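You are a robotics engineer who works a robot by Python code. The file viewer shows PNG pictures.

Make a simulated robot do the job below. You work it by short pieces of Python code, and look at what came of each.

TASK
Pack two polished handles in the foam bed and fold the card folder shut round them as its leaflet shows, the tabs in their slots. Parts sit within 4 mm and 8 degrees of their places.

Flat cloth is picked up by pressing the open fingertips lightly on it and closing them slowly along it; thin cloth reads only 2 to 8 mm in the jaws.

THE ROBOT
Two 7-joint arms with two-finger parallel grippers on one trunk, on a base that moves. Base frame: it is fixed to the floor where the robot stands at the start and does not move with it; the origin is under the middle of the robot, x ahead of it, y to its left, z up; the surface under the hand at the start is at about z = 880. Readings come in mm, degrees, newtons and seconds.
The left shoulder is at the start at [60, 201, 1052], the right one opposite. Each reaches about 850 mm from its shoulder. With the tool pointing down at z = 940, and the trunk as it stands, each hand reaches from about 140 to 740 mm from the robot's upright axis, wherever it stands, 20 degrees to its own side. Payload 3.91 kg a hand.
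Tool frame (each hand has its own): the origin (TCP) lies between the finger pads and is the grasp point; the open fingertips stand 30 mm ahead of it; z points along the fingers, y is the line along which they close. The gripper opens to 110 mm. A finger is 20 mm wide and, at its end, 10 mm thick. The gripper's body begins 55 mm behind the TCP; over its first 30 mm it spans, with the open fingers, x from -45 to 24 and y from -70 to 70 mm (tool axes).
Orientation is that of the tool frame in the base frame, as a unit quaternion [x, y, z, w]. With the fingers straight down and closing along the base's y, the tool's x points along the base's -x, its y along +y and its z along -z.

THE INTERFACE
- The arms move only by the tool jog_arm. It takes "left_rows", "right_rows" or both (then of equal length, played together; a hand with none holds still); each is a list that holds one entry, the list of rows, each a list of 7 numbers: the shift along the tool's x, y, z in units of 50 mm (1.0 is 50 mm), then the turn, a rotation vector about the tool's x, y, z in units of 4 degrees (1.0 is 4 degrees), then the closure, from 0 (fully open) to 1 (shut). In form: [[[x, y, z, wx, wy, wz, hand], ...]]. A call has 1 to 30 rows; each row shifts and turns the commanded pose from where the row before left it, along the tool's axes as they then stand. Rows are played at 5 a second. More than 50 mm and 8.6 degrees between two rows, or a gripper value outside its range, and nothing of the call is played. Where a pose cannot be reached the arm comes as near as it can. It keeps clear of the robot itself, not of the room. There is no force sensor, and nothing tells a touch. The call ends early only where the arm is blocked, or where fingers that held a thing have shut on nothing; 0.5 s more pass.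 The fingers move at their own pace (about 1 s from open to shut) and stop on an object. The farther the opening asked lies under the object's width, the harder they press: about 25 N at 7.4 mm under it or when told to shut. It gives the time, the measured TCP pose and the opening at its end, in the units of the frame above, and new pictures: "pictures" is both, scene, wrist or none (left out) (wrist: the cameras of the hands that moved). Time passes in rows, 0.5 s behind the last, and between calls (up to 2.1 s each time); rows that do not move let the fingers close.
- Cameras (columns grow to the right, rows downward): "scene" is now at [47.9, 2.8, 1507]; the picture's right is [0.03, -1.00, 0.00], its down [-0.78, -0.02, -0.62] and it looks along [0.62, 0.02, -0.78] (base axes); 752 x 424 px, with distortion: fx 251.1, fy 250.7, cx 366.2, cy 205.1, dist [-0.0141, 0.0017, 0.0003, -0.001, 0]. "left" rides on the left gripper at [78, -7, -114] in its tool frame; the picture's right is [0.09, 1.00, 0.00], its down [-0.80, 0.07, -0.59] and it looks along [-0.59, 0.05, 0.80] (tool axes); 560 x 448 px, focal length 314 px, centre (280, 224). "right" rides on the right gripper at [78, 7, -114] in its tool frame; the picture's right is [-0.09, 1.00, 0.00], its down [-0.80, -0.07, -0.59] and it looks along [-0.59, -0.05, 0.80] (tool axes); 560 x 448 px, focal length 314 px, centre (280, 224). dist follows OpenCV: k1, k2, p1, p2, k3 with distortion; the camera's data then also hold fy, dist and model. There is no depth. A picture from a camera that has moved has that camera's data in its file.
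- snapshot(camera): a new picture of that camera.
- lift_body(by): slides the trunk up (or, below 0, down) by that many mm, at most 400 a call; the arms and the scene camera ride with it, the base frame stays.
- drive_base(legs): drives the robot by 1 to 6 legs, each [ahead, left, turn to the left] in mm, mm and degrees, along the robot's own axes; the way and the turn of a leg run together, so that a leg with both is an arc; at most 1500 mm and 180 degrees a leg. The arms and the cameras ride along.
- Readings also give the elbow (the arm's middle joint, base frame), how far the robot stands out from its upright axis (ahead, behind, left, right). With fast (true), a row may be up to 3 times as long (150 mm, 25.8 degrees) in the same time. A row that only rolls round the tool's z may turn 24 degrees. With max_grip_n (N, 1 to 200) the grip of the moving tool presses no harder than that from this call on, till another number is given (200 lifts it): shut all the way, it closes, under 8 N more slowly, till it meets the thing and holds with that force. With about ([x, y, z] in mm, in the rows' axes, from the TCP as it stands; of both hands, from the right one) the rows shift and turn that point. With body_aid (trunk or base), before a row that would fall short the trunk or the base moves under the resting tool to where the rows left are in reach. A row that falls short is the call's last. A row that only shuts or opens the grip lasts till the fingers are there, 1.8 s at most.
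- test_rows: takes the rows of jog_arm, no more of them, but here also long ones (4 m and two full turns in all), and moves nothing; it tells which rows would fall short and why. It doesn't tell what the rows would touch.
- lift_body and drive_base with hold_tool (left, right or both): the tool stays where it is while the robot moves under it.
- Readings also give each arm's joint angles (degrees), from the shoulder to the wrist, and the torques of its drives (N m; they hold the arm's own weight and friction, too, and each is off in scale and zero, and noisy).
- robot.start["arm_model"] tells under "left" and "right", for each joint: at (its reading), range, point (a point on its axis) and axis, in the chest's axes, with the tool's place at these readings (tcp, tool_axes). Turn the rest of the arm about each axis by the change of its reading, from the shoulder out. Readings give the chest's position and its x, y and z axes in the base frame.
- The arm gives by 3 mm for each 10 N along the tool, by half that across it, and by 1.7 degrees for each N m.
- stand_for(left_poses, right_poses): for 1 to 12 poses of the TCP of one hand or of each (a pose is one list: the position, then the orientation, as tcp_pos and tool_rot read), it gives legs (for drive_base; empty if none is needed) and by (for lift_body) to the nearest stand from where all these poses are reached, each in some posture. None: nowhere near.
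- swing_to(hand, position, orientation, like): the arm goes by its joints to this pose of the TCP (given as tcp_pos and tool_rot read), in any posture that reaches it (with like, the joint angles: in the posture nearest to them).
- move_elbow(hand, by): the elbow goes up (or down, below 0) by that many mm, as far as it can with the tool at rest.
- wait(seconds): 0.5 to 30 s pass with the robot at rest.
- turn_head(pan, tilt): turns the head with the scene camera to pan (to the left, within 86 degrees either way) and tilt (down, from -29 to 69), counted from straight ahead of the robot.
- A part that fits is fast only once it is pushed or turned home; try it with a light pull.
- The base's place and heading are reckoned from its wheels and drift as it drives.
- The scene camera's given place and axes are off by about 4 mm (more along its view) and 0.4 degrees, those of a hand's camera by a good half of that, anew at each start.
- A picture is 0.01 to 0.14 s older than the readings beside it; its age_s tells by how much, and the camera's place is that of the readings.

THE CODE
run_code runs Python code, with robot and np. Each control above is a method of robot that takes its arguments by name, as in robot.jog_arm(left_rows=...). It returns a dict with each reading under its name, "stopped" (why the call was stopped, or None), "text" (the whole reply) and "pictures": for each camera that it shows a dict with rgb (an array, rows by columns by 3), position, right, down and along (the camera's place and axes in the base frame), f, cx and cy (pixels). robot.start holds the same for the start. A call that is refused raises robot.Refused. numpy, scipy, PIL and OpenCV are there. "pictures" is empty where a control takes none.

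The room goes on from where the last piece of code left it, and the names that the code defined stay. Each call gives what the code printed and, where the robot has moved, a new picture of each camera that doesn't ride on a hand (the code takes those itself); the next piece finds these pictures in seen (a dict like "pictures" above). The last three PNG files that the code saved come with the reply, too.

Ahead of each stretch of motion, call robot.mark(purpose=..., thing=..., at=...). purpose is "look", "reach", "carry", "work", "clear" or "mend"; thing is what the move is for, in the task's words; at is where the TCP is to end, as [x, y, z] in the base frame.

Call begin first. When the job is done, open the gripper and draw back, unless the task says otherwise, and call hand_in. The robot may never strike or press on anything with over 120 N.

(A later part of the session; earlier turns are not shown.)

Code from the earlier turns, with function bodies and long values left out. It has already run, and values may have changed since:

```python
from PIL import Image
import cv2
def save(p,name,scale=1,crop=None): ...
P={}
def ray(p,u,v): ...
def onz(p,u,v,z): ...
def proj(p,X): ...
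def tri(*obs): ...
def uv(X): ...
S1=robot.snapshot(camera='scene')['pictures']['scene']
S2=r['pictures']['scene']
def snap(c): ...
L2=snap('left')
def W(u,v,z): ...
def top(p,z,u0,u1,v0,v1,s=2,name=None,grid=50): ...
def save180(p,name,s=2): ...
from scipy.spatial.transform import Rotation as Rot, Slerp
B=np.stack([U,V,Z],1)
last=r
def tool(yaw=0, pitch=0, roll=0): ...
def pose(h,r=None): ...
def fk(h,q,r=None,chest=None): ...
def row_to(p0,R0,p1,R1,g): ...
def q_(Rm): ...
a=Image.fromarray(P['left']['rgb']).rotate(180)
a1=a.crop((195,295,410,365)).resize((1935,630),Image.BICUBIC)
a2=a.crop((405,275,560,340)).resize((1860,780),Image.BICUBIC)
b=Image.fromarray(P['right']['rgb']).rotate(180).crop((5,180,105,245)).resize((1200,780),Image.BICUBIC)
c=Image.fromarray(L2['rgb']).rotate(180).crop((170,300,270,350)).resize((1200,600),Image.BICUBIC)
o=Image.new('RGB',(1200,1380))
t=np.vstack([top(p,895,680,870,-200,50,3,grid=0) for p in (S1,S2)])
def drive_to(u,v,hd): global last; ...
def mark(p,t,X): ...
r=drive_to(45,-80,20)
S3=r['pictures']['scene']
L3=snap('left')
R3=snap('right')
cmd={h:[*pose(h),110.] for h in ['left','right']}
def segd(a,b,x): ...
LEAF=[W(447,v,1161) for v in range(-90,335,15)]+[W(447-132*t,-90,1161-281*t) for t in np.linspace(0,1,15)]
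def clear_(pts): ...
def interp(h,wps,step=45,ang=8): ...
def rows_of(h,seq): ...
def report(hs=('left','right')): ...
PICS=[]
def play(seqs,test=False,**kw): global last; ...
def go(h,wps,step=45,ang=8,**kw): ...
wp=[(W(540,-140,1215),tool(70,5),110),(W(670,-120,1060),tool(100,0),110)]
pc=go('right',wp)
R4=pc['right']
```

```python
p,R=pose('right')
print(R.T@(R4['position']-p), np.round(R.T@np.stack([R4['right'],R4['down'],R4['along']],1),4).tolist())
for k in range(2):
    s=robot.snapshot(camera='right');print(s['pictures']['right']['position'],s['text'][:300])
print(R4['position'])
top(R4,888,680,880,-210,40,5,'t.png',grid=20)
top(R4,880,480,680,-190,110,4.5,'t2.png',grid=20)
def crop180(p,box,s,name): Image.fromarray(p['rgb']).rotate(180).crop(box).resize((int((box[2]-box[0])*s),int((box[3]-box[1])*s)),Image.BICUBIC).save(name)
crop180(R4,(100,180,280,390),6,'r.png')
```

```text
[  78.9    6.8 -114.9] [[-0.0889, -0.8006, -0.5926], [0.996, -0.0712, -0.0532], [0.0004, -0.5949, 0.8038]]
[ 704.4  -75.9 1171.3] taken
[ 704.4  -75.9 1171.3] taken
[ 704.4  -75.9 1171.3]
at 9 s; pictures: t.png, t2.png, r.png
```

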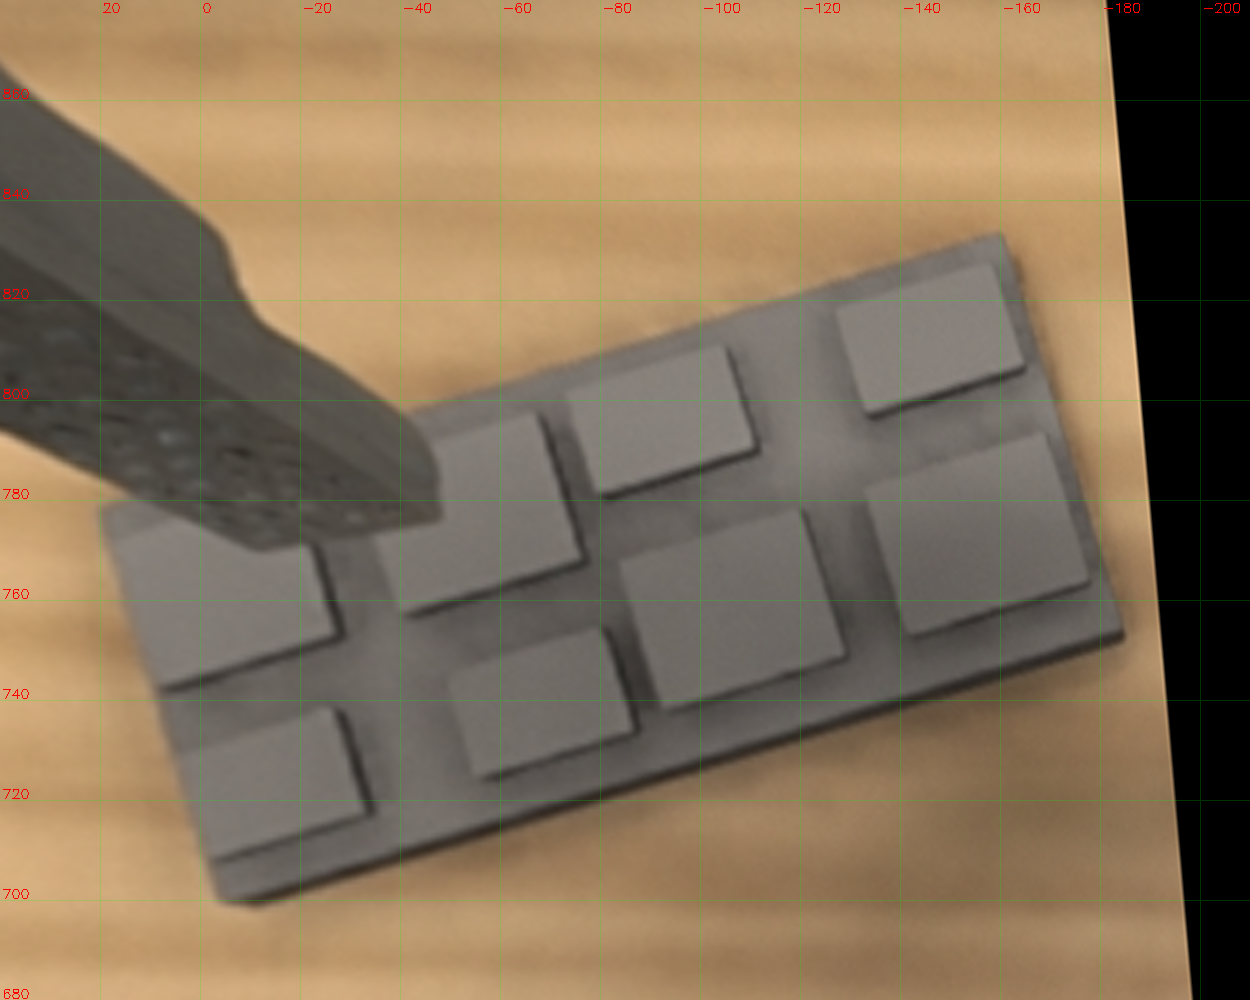

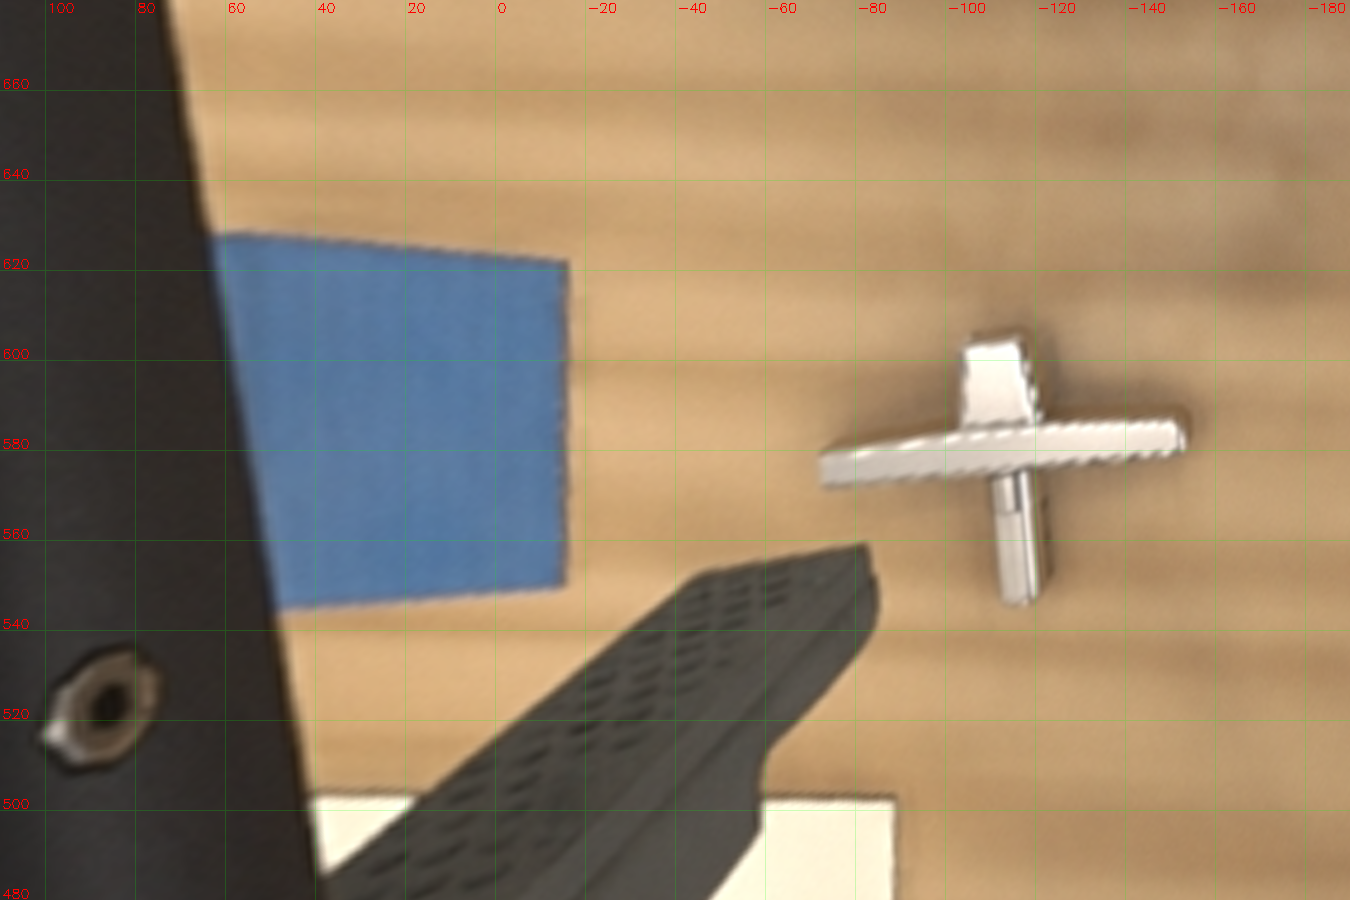

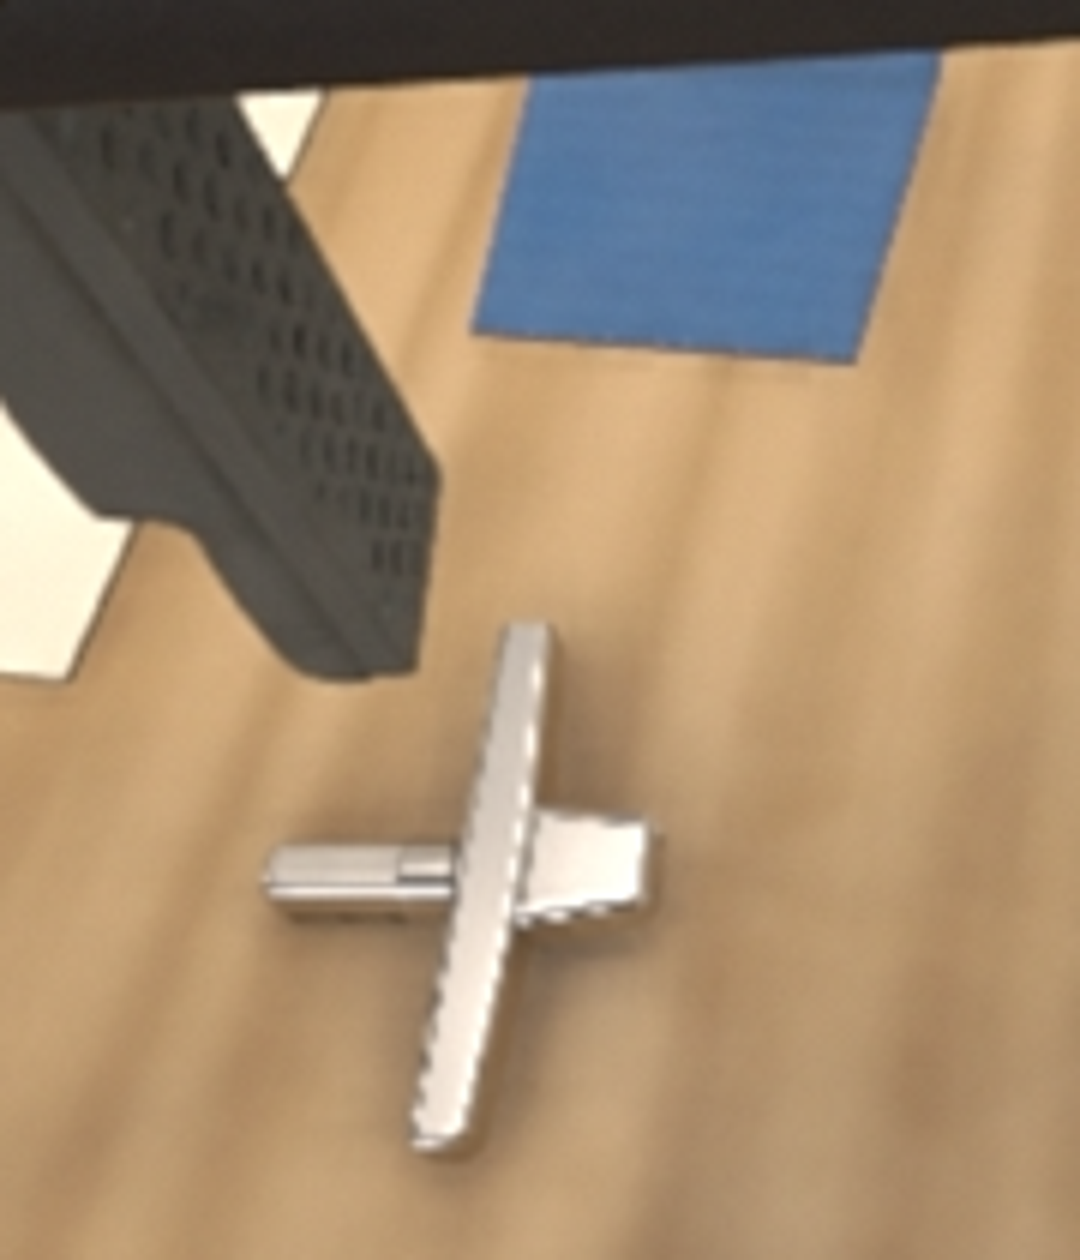

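```python
cmd['right'][0]=cmd['right'][0]+W(1,-2,-2)
pc=go('right',[(W(765,-82,965),tool(107,0),110)],step=35)
R5=pc['right'];save180(R5,'r.png',2.5)
```

```text
t 10.8 chest [  44.1  -74.6 1140.5] pic 1
right uvz [761.9 -83.6 968.6] err [-3.1 -1.6  3.6] rot [ 0.1 -0.2 -0. ] w 110.1 clr [142, 148, 315] elb [ 485.  -204.4 1253.2]
   q [5.2, 67.3, 5.2, 37.7, -25.6, 75.1, -83.5] tq [-6.77, -21.38, 1.05, -5.09, -0.09, -0.13, 0.14]
at 11 s; pictures: scene, r.png
```

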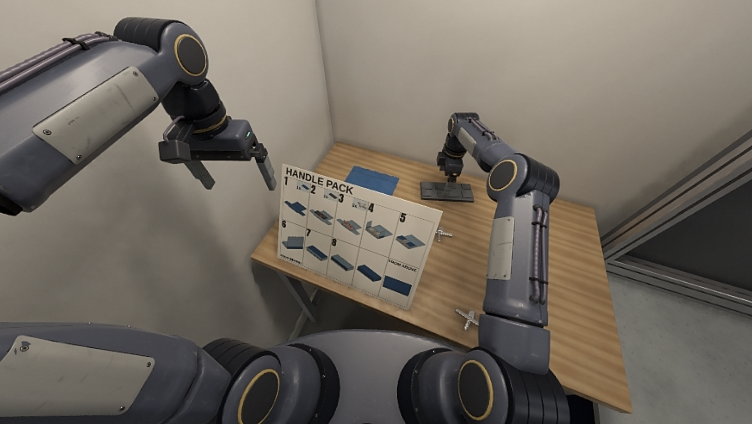

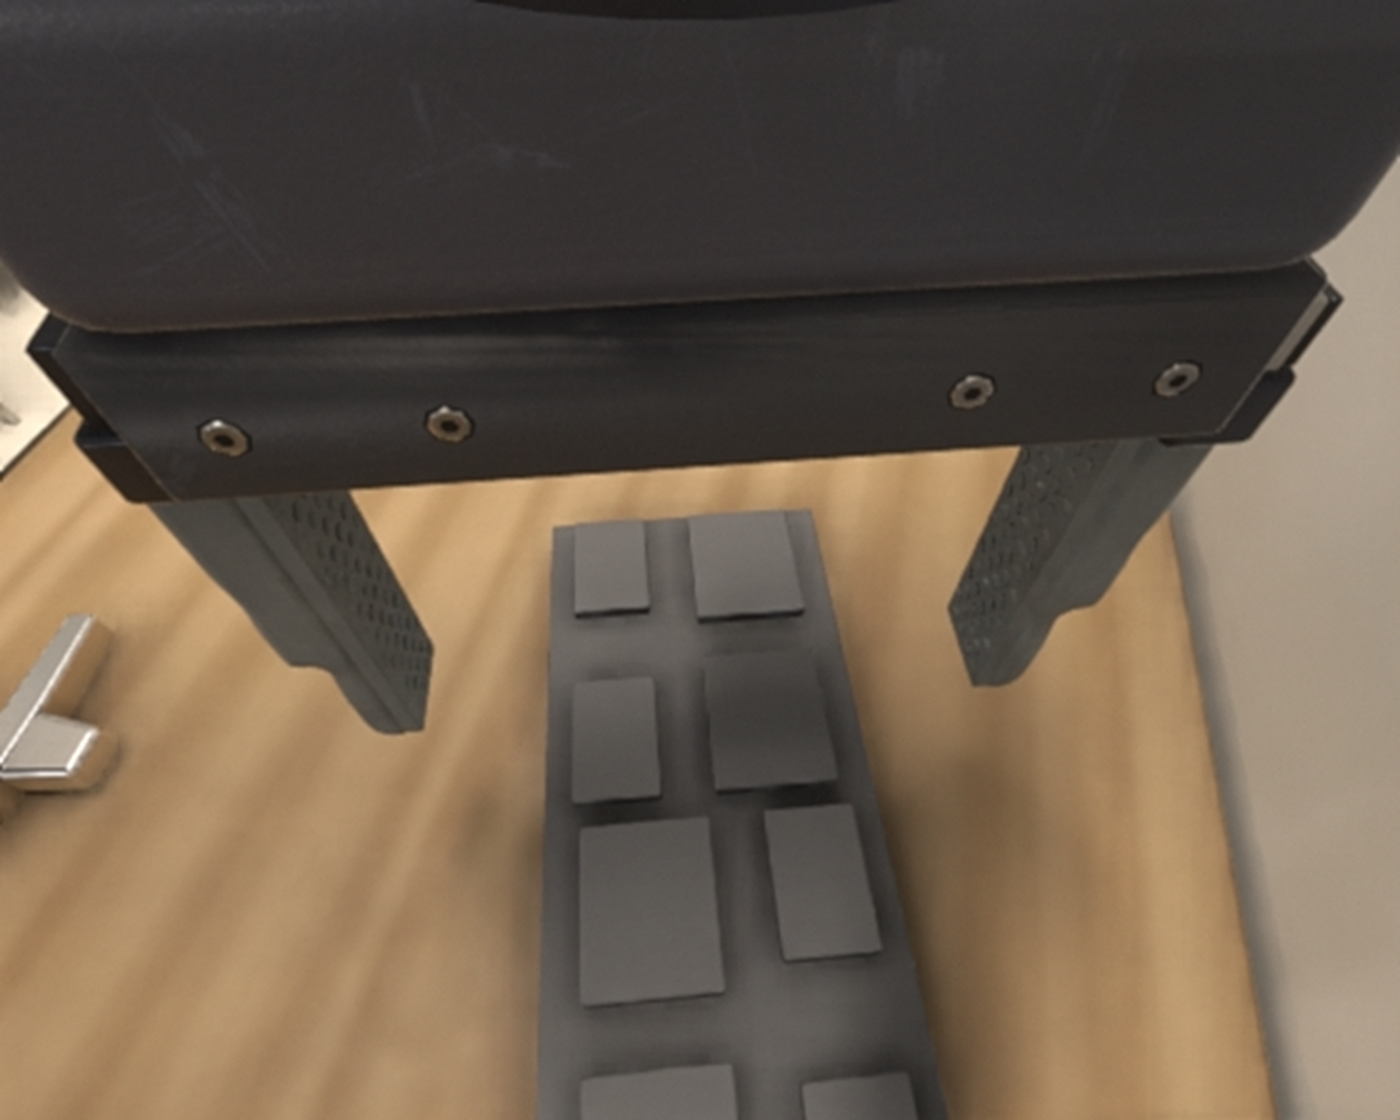

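```python
def px(x,y,s=2.5): return (560-x/s-0.5,448-y/s-0.5)
for n,a,b in [('b3',(886,783),(581,826)),('b3',(963,769),(709,817)),('b3',(1002,871),(723,991)),('b3',(924,891),(582,1005)),('b4',(1090,837),(881,951)),('b4',(1039,848),(786,959)),('b1',(873,632),(649,607)),('b1',(827,641),(575,611)),('slab',(784,581),(554,527)),('slab',(958,549),(810,509)),('h',(461,710),(70,618))]:
    X,e=tri((R4,*px(*a)),(R5,*px(*b)));print(n,uv(X),e)
for q in ([4.0, 41.5, 4.0, 70.8, -24.5, 69.1, -71.8],[5.2, 67.3, 5.2, 37.7, -25.6, 75.1, -83.5]): print(uv(fk('right',q)[0][-1]))
print(uv(fk('right',r['right_joint angles'])[0][-1]),uv(pose('right',r)[0]))
p,R=pose('right')
print(R.T@(R5['position']-p), np.round(R.T@np.stack([R5['right'],R5['down'],R5['along']],1),4).tolist())
for t in ([7,55,30],[-7,55,30],[7,-55,30],[-7,-55,30]):
    q=proj(R5,p+R@np.array(t));print(t,(np.array([559.5,447.5])-q)*2.5)
print(last['text'])
top(R5,888,680,880,-210,40,5,'t.png',grid=20);
```

```text
b3 [ 738.6 -100.5  895.6] [5.8, 5.8]
b3 [768.  -90.8 891.2] [5.6, 5.6]
b3 [ 777.3 -127.6  895.3] [6.2, 6.2]
b3 [ 749.5 -136.8  898.4] [5.9, 5.9]
b4 [ 810.  -112.6  893.3] [6.0, 6.0]
b4 [ 789.5 -119.5  898.2] [5.9, 5.9]
b1 [737.9 -29.1 882.7] [5.1, 5.1]
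b1 [717.8 -38.5 888.2] [5.1, 5.1]
slab [699.6  -5.1 882. ] [4.7, 4.7]
slab [782.3  29.9 870.1] [4.1, 4.1]
h [574.7 -76.4 887.3] [0.5, 0.5]
[ 671.2 -125.5 1057. ]
[762.5 -83.5 969.3]
[ 345.   -13.2 1226. ] [ 343.8  -10.9 1227.8]
[  77.4    4.8 -114.5] [[-0.0885, -0.8011, -0.5918], [0.9961, -0.0717, -0.0517], [-0.0011, -0.5941, 0.8045]]
[7, 55, 30] [415.1 725.8]
[-7, 55, 30] [423.5 663.4]
[7, -55, 30] [960.3 681.4]
[-7, -55, 30] [941.7 623.3]
time: 10.8
left_tcp_pos: [244.4, 336.5, 1269.3]
left_tool_rot: [-0.263, 0.965, 0.0, -0.001]
left_width: 110.1
left_joint angles: [-13.3, 0.2, -0.7, 91.4, -19.6, 92.7, 12.3]
left_joint torques: [-2.29, -4.7, 1.87, -5.99, -0.04, -0.02, -0.05]
left_elbow: [-56.0, 239.7, 1456.2]
right_tcp_pos: [764.4, 56.6, 968.6]
right_tool_rot: [0.855, -0.519, 0.001, -0.002]
right_width: 110.1
right_joint angles: [5.2, 67.3, 5.2, 37.7, -25.6, 75.1, -83.5]
right_joint torques: [-6.77, -21.38, 1.05, -5.09, -0.09, -0.13, 0.14]
right_elbow: [511.7, -113.8, 1254.0]
right joints allow a turn about the tool's z of: [270.0, -90.0]
trunk travel left (down, up): [-586.0, 4.0]
robot x, y, heading: [56.0, -69.3, 30.5]
stands out: [745.0, 287.0, 385.0, 358.0]
chest position: [57.0, -65.3, 1140.5]
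chest axes: [[0.8612, 0.5083, -0.0019], [-0.5083, 0.8612, -0.0001], [0.0016, 0.001, 1.0]]
head pan, tilt: [1.7, 51.5]
at 11 s; pictures: t.png
```

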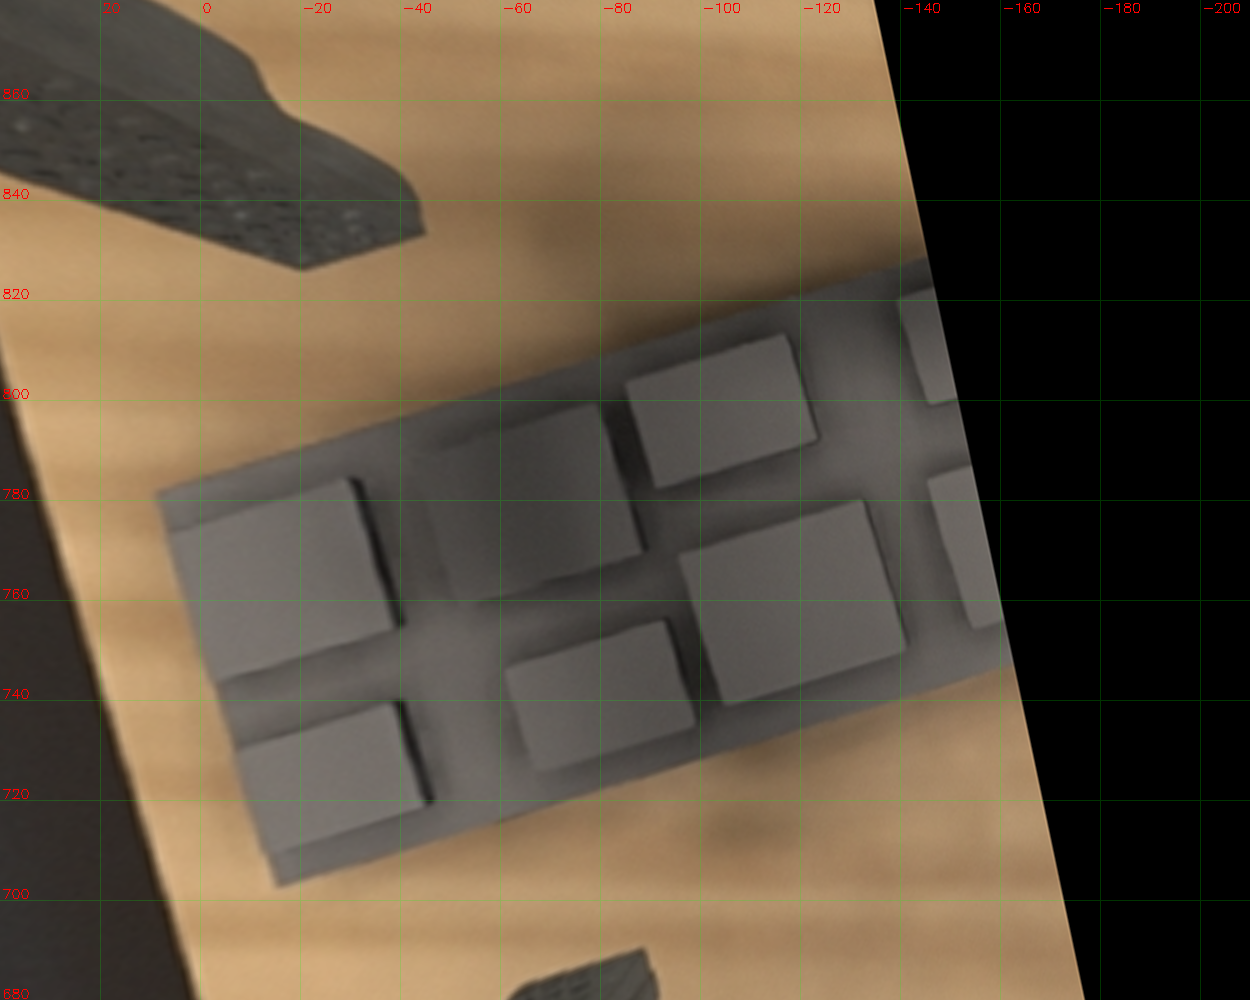

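```python
Sx=snap('scene');Rx=snap('right')
t=np.vstack([np.hstack([top(p,885,520,900,-250,150,2,grid=50) for p in pp]) for pp in ((S3,PICS[0]['scene']),(PICS[1]['scene'],Sx))]);Image.fromarray(t).save('t.png')
top(Rx,888,680,880,-210,40,5,'t2.png',grid=20);print(Rx['position'],R5['position'])
```

```text
[ 795.6  -14.4 1082.7] [ 795.4  -14.6 1083. ]
at 11 s; pictures: t.png, t2.png
```

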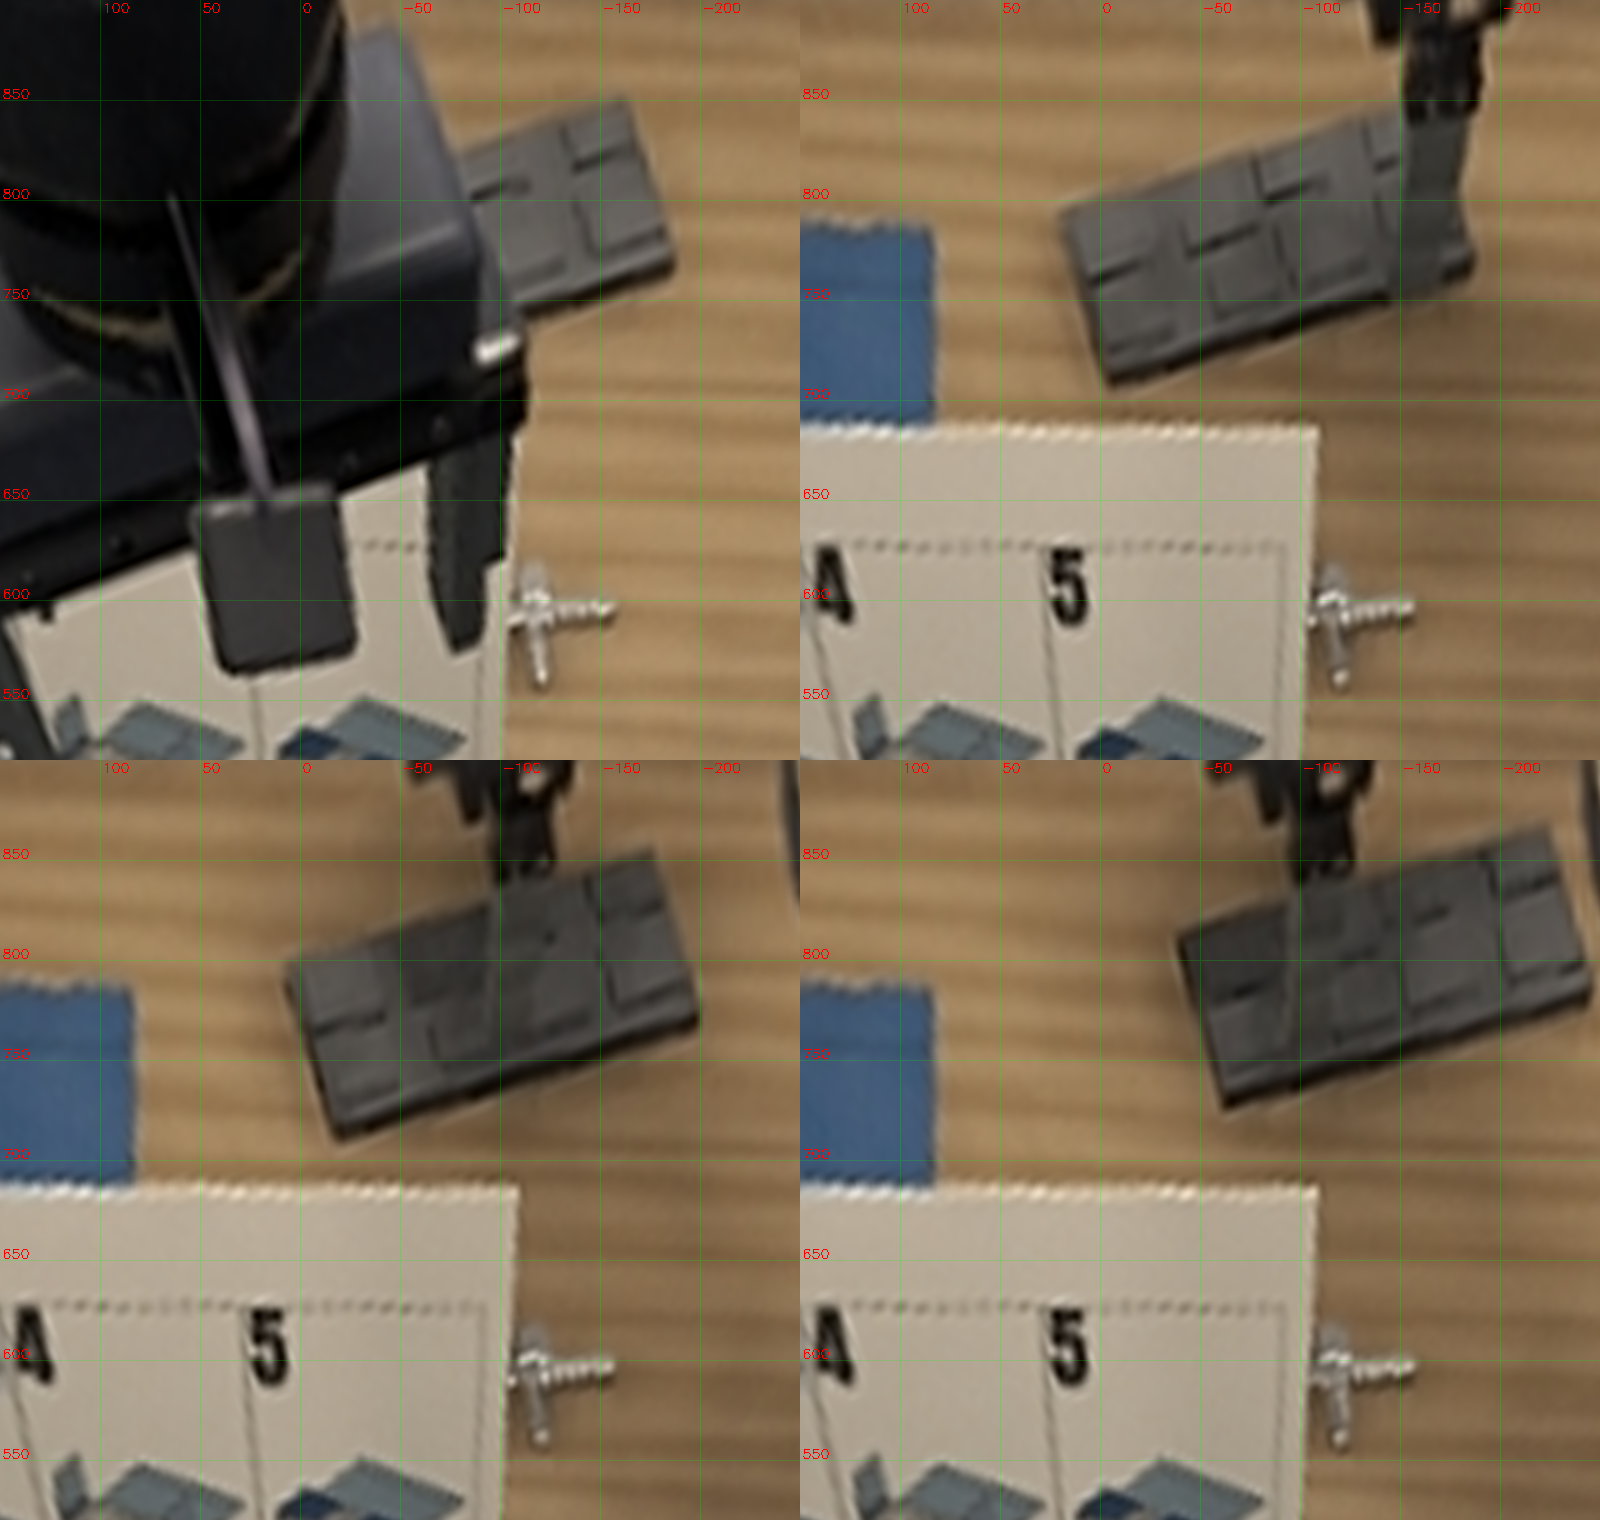

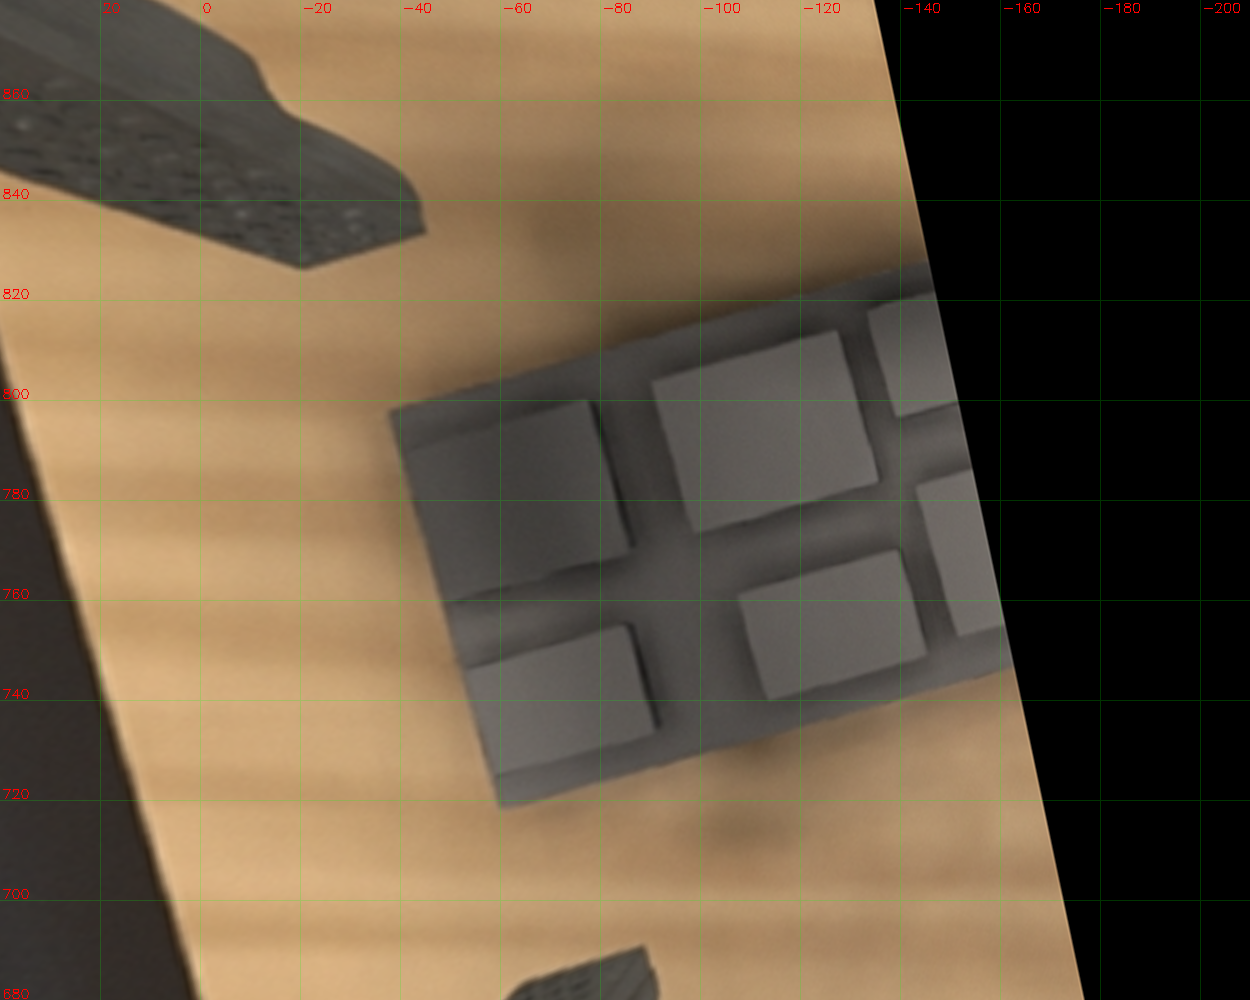

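```python
Ry=snap('right');print(np.abs(cv2.GaussianBlur(Ry['rgb'],(0,0),1.5).astype(int)-cv2.GaussianBlur(Rx['rgb'],(0,0),1.5)).max())
cmd['right'][0]=cmd['right'][0]+W(-1.5,0,2)
mark('reach','foam bed',W(783,-139,913))
go('right',[(W(783,-139,945),tool(105.5,0),110),(W(783,-139,910),None,110)],test=True)
pc=go('right',[(W(783,-139,945),tool(105.5,0),110)],step=25)
R6=snap('right');save180(R6,'r.png',2.5);save180(Ry,'r0.png',2.5)
```

```text
9
3 every row is in reach
t 12.2 chest [  44.4  -74.6 1140.5] pic 2
right uvz [ 783.1 -139.3  947.8] err [ 0.1 -0.3  2.8] rot [ 0.1  0.1 -0.2] w 110.1 clr [152, 163, 340] elb [ 494.2 -229.3 1231.8]
   q [11.0, 69.3, 5.0, 33.4, -25.2, 75.3, -88.7] tq [-7.27, -21.88, 0.89, -5.14, -0.14, -0.08, 0.12]
at 12 s; pictures: scene, r.png, r0.png
```

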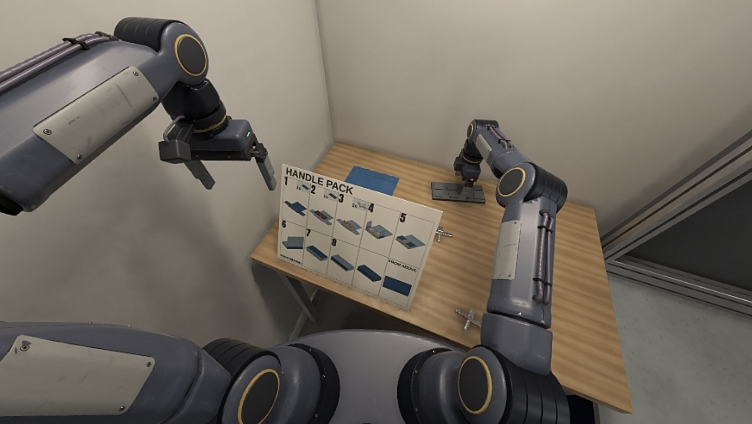

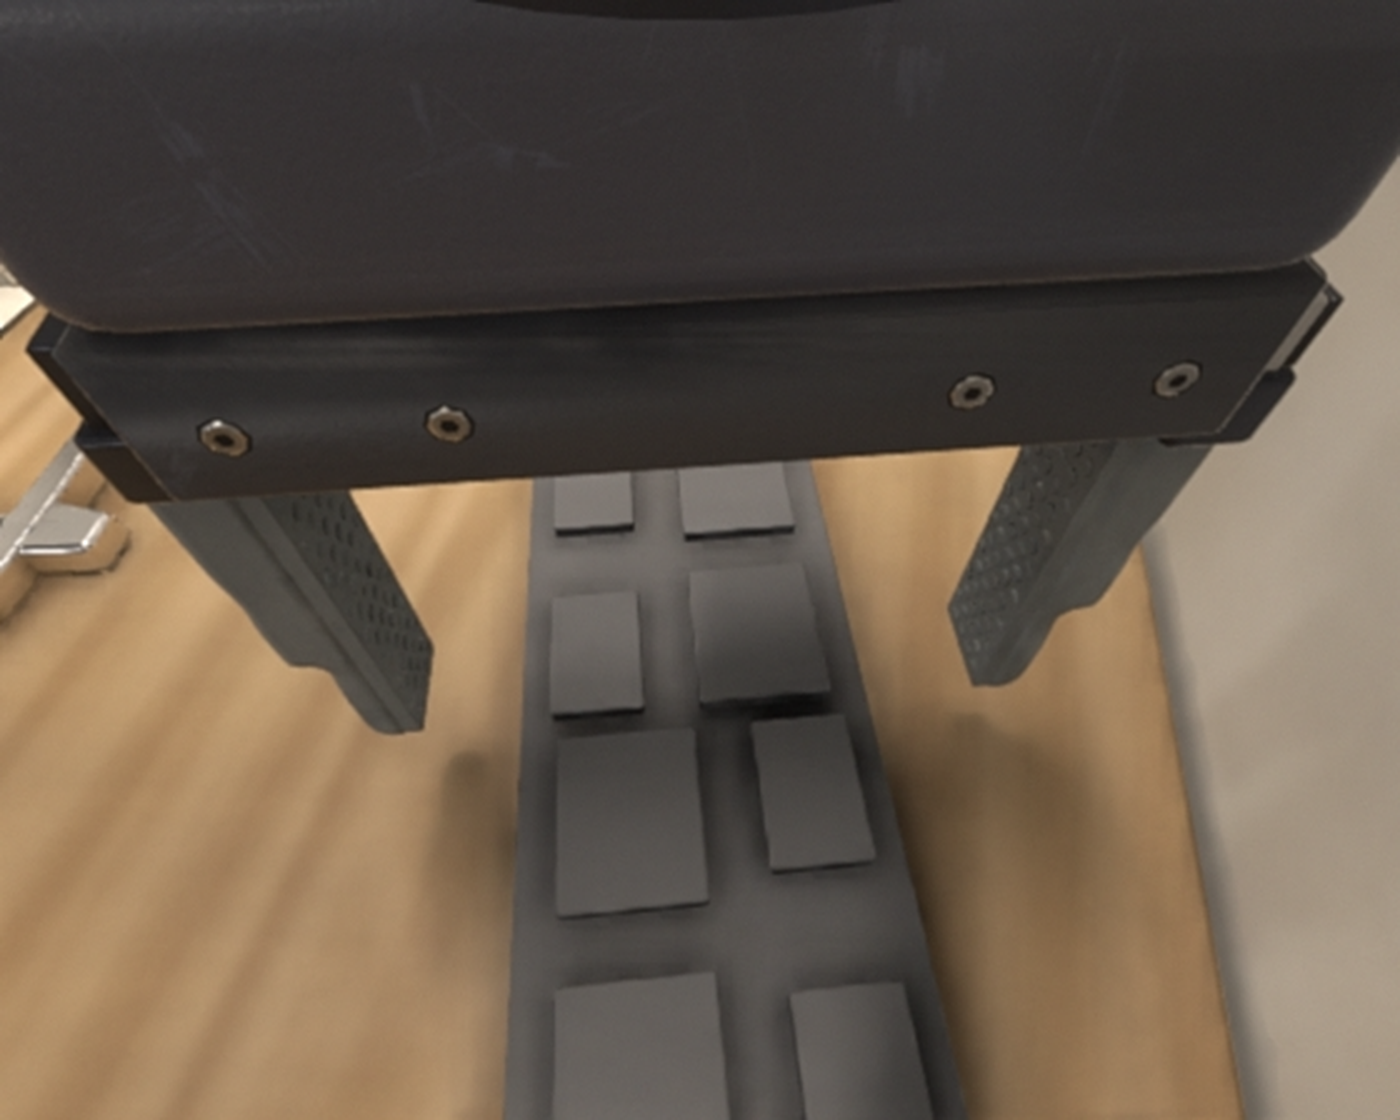

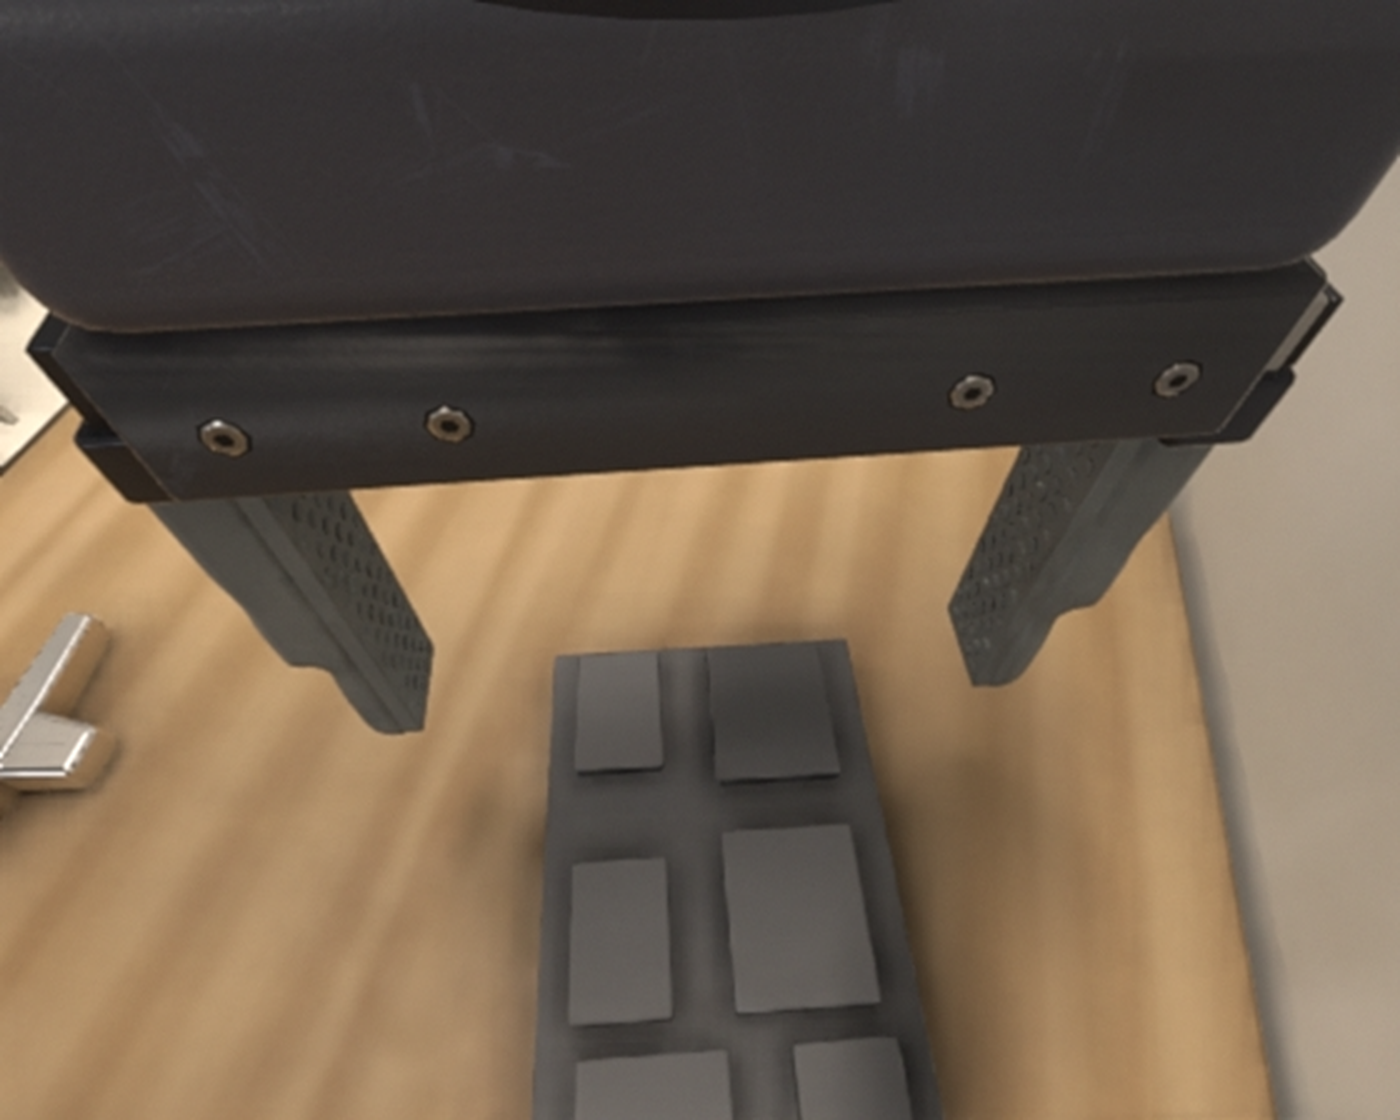

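```python
for n,a,b in [('b1',(576,769),(556,528)),('b1',(662,764),(633,524)),('b2',(573,863),(552,597)),('b2',(665,858),(636,592)),('b2',(671,1018),(643,708)),('b2',(570,1023),(552,713)),('b5',(849,825),(803,563)),('b5',(879,1001),(830,691)),('b4',(794,1045),(752,721)),('b4',(897,1038),(843,715))]:
    X,e=tri((Ry,*px(*a)),(R6,*px(*b)));print(n,uv(X),e)
def gray(im): 
    g=cv2.cvtColor(im,cv2.COLOR_RGB2GRAY).astype(np.float32);return cv2.GaussianBlur(g,(0,0),1.5)-cv2.GaussianBlur(g,(0,0),10)
for z in range(870,894,2):
    a=gray(top(R4,z,625,680,-140,-40,2,grid=0));b=gray(top(R6,z,625,680,-140,-40,2,grid=0))
    a=gray(top(R4,z,635,700,-220,-150,2,grid=0));b=gray(top(R6,z,635,700,-220,-150,2,grid=0))
    a=a[:,:80];b=b[:,:80]
    print(z,round(float(np.corrcoef(a.ravel(),b.ravel())[0,1]),3),end='; ')
# table back edge
for z in (875,880,885):
    print(z,[uv(onz(p_,*px(*a),z)) for p_,a in ((R4,(1255,660)),(R4,(1370,980)),(Ry,(1190,670)),(Ry,(1265,1060)),(R6,(1165,710)),(R6,(1232,1050)))])
top(R6,890,700,880,-250,-20,5,'t.png',grid=20);
p,R=pose('right');print(R.T@(R6['position']-p),uv(fk('right',last['right_joint angles'])[0][-1]))
```

```text
b1 [734.7 -92.9 894.3] [0.5, 0.5]
b1 [754.9 -86.9 893.3] [0.7, 0.7]
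b2 [ 740.5 -114.8  894.6] [0.8, 0.8]
b2 [ 761.  -109.2  894.2] [0.7, 0.7]
b2 [ 769.8 -140.4  893.8] [0.6, 0.6]
b2 [ 749.6 -145.6  894.4] [0.6, 0.6]
b5 [802.1 -93.1 895.2] [0.8, 0.8]
b5 [ 812.  -128.3  893.9] [0.6, 0.6]
b4 [ 795.2 -140.1  896.2] [0.8, 0.8]
b4 [ 815.6 -134.5  895.4] [0.9, 0.9]
870 0.05; 872 0.328; 874 0.57; 876 0.743; 878 0.816; 880 0.751; 882 0.528; 884 0.199; 886 -0.096; 888 -0.261; 890 -0.288; 892 -0.237; 875 [array([902.5, -18.1, 875. ]), array([ 900.3, -140.8,  875. ]), array([900.4, -18.6, 875. ]), array([ 901.4, -118.8,  875. ]), array([ 898.2, -108.3,  875. ]), array([ 899. , -183.7,  875. ])]
880 [array([898.7, -21.2, 880. ]), array([ 896.6, -141.8,  880. ]), array([897.5, -22. , 880. ]), array([ 898.4, -119.8,  880. ]), array([ 895.5, -111.2,  880. ]), array([ 896.2, -184.6,  880. ])]
885 [array([894.9, -24.3, 885. ]), array([ 892.9, -142.9,  885. ]), array([894.6, -25.4, 885. ]), array([ 895.5, -120.8,  885. ]), array([ 892.7, -114.2,  885. ]), array([ 893.5, -185.5,  885. ])]
[  79.     7.7 -112.8] [ 783.1 -141.8  947.7]
at 12 s; pictures: t.png
```

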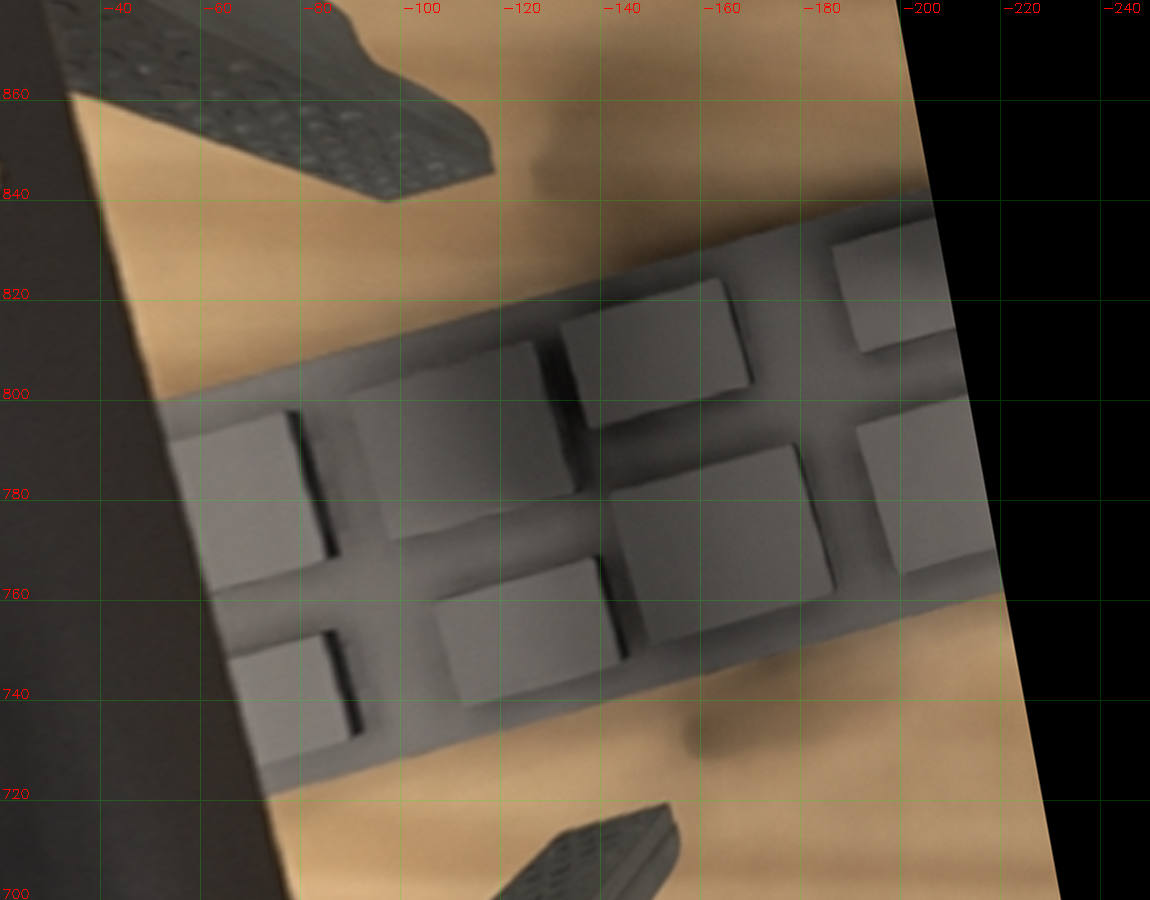

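```python
CAM={'left':np.array([78.,-7,-114]),'right':np.array([78.,7,-114])}
def est(h,pc=None):
    p,R=pose(h);pc=pc or last['pictures'].get(h)
    return p if pc is None else (p+pc['position']-R@CAM[h])/2
def report(hs=('left','right')):
    for h in hs:
        p,R=pose(h);pts,_=fk(h,last[h+'_joint angles'])
        print(h,'uvz',uv(est(h)),'err',uv(est(h)-cmd[h][0]),'fkerr',uv(pts[-1]-cmd[h][0]),'rot',B.T@Rot.from_matrix(R@cmd[h][1].T).as_rotvec(degrees=True),'w',last[h+'_width'],'clr',clear_(pts),'elb',uv(pts[3]))
        print('   q',last[h+'_joint angles'],'tq',last[h+'_joint torques'])
cmd['right'][0]=cmd['right'][0]+W(0,0,2)
go('right',[(W(782,-139,912),tool(105.3,0),100)],step=15)
pc=go('right',[(None,None,0)],max_grip_n=12)
R7=pc['right'];save180(R7,'r.png',2)
go('right',[(W(770,-160,960),None,0),(W(345,-450,950),tool(90),0),(W(345,-450,912),None,0)],test=True)
```

```text
t 13.2 chest [  44.5  -74.7 1140.6] pic 3
right uvz [ 780.8 -139.9  909. ] err [-1.2 -0.9 -3. ] fkerr [-0.8 -1.5 -1.5] rot [ 0.1 -0.1  0.2] w 100.1 clr [148, 157, 341] elb [ 498.4 -228.9 1215.5]
   q [12.0, 72.0, 4.7, 34.6, -25.4, 71.1, -88.3] tq [-6.65, -20.74, 0.97, -5.36, -0.09, 0.0, 0.1]
t 15.7 chest [  44.4  -74.6 1140.5] pic 4
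right uvz [ 780.5 -139.6  909.3] err [-1.5 -0.6 -2.7] fkerr [-1.4 -2.  -2.2] rot [ 0.1 -0.1 -0.1] w 82.2 clr [148, 157, 341] elb [ 498.3 -228.8 1215.4]
   q [12.0, 72.0, 4.6, 34.7, -25.4, 71.1, -88.1] tq [-6.45, -21.84, 1.31, -5.15, 0.05, -0.01, 0.06]
15 every row is in reach
at 16 s; pictures: scene, r.png
```

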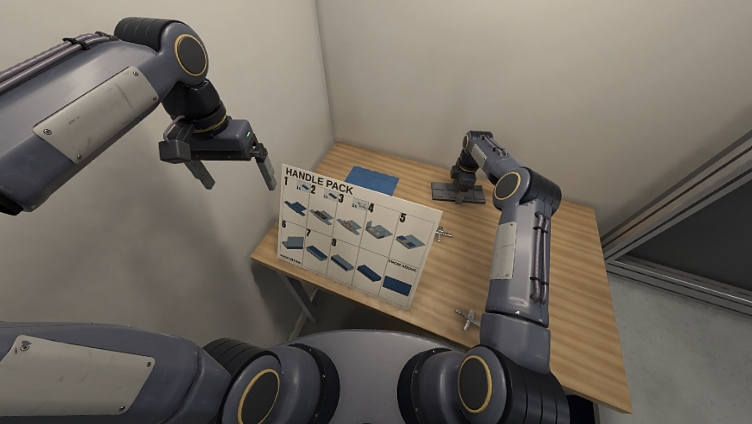

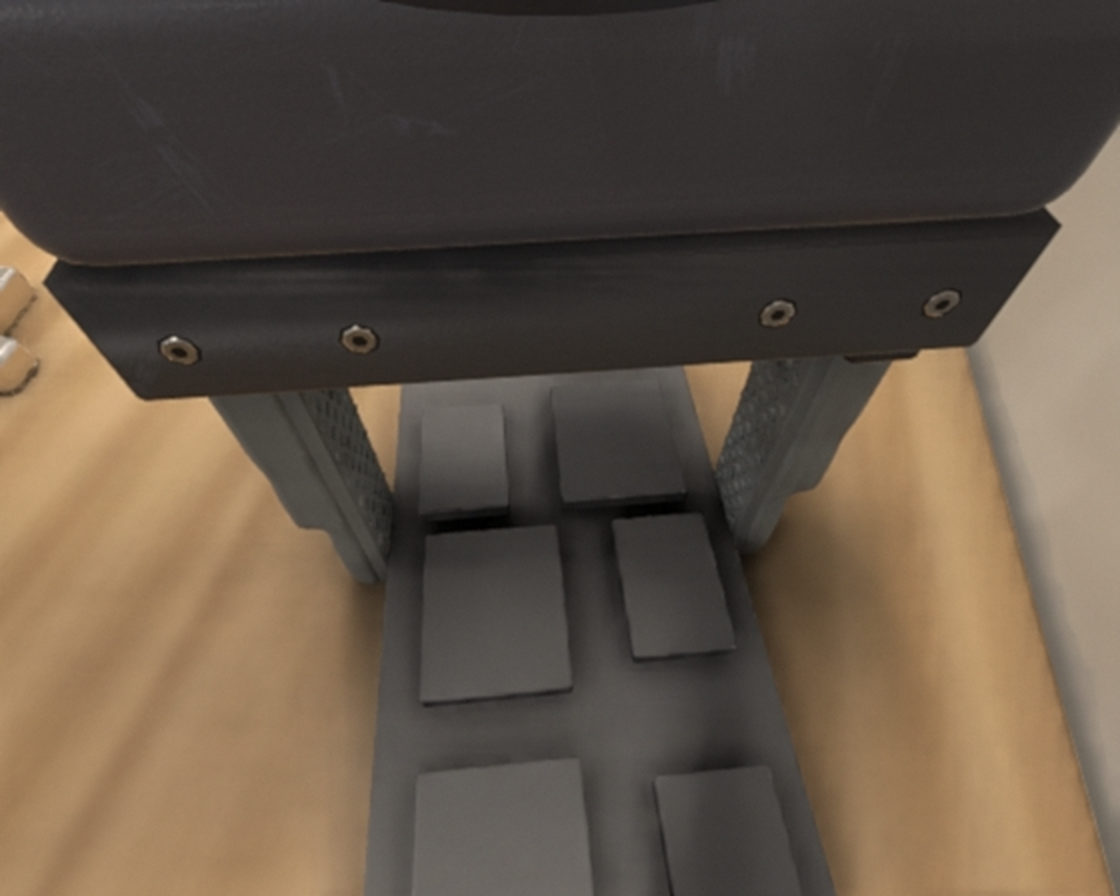

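```python
LOG=[]
_play=play
def play(seqs,test=False,**kw):
    o=_play(seqs,test=test,**kw)
    if not test: LOG.append({k:v for k,v in last.items() if k!='pictures'})
    return o
mark('carry','foam bed',W(345,-450,911))
pc=go('right',[(W(776,-146,935),None,0,15),(W(740,-190,955),tool(102),0,35),(W(380,-430,950),tool(90),0),(W(345,-450,930),None,0,25),(W(345,-450,912.5),None,0,8)])
save180(pc['right'],'r.png',2)
```

```text
t 19.9 chest [  41.7  -75.  1142. ] pic 5
right uvz [ 345.1 -449.9  910.5] err [ 0.1  0.1 -2. ] fkerr [-1.4  0.4 -1.5] rot [ 0.2 -0.  -0.1] w 82.5 clr [290, 368, 360] elb [ 273.5 -409.  1417.2]
   q [62.5, 16.5, -7.1, 130.5, -19.0, 15.3, -121.2] tq [-0.86, -10.44, 0.59, -1.68, 0.05, 0.07, 0.02]
at 20 s; pictures: scene, r.png
```

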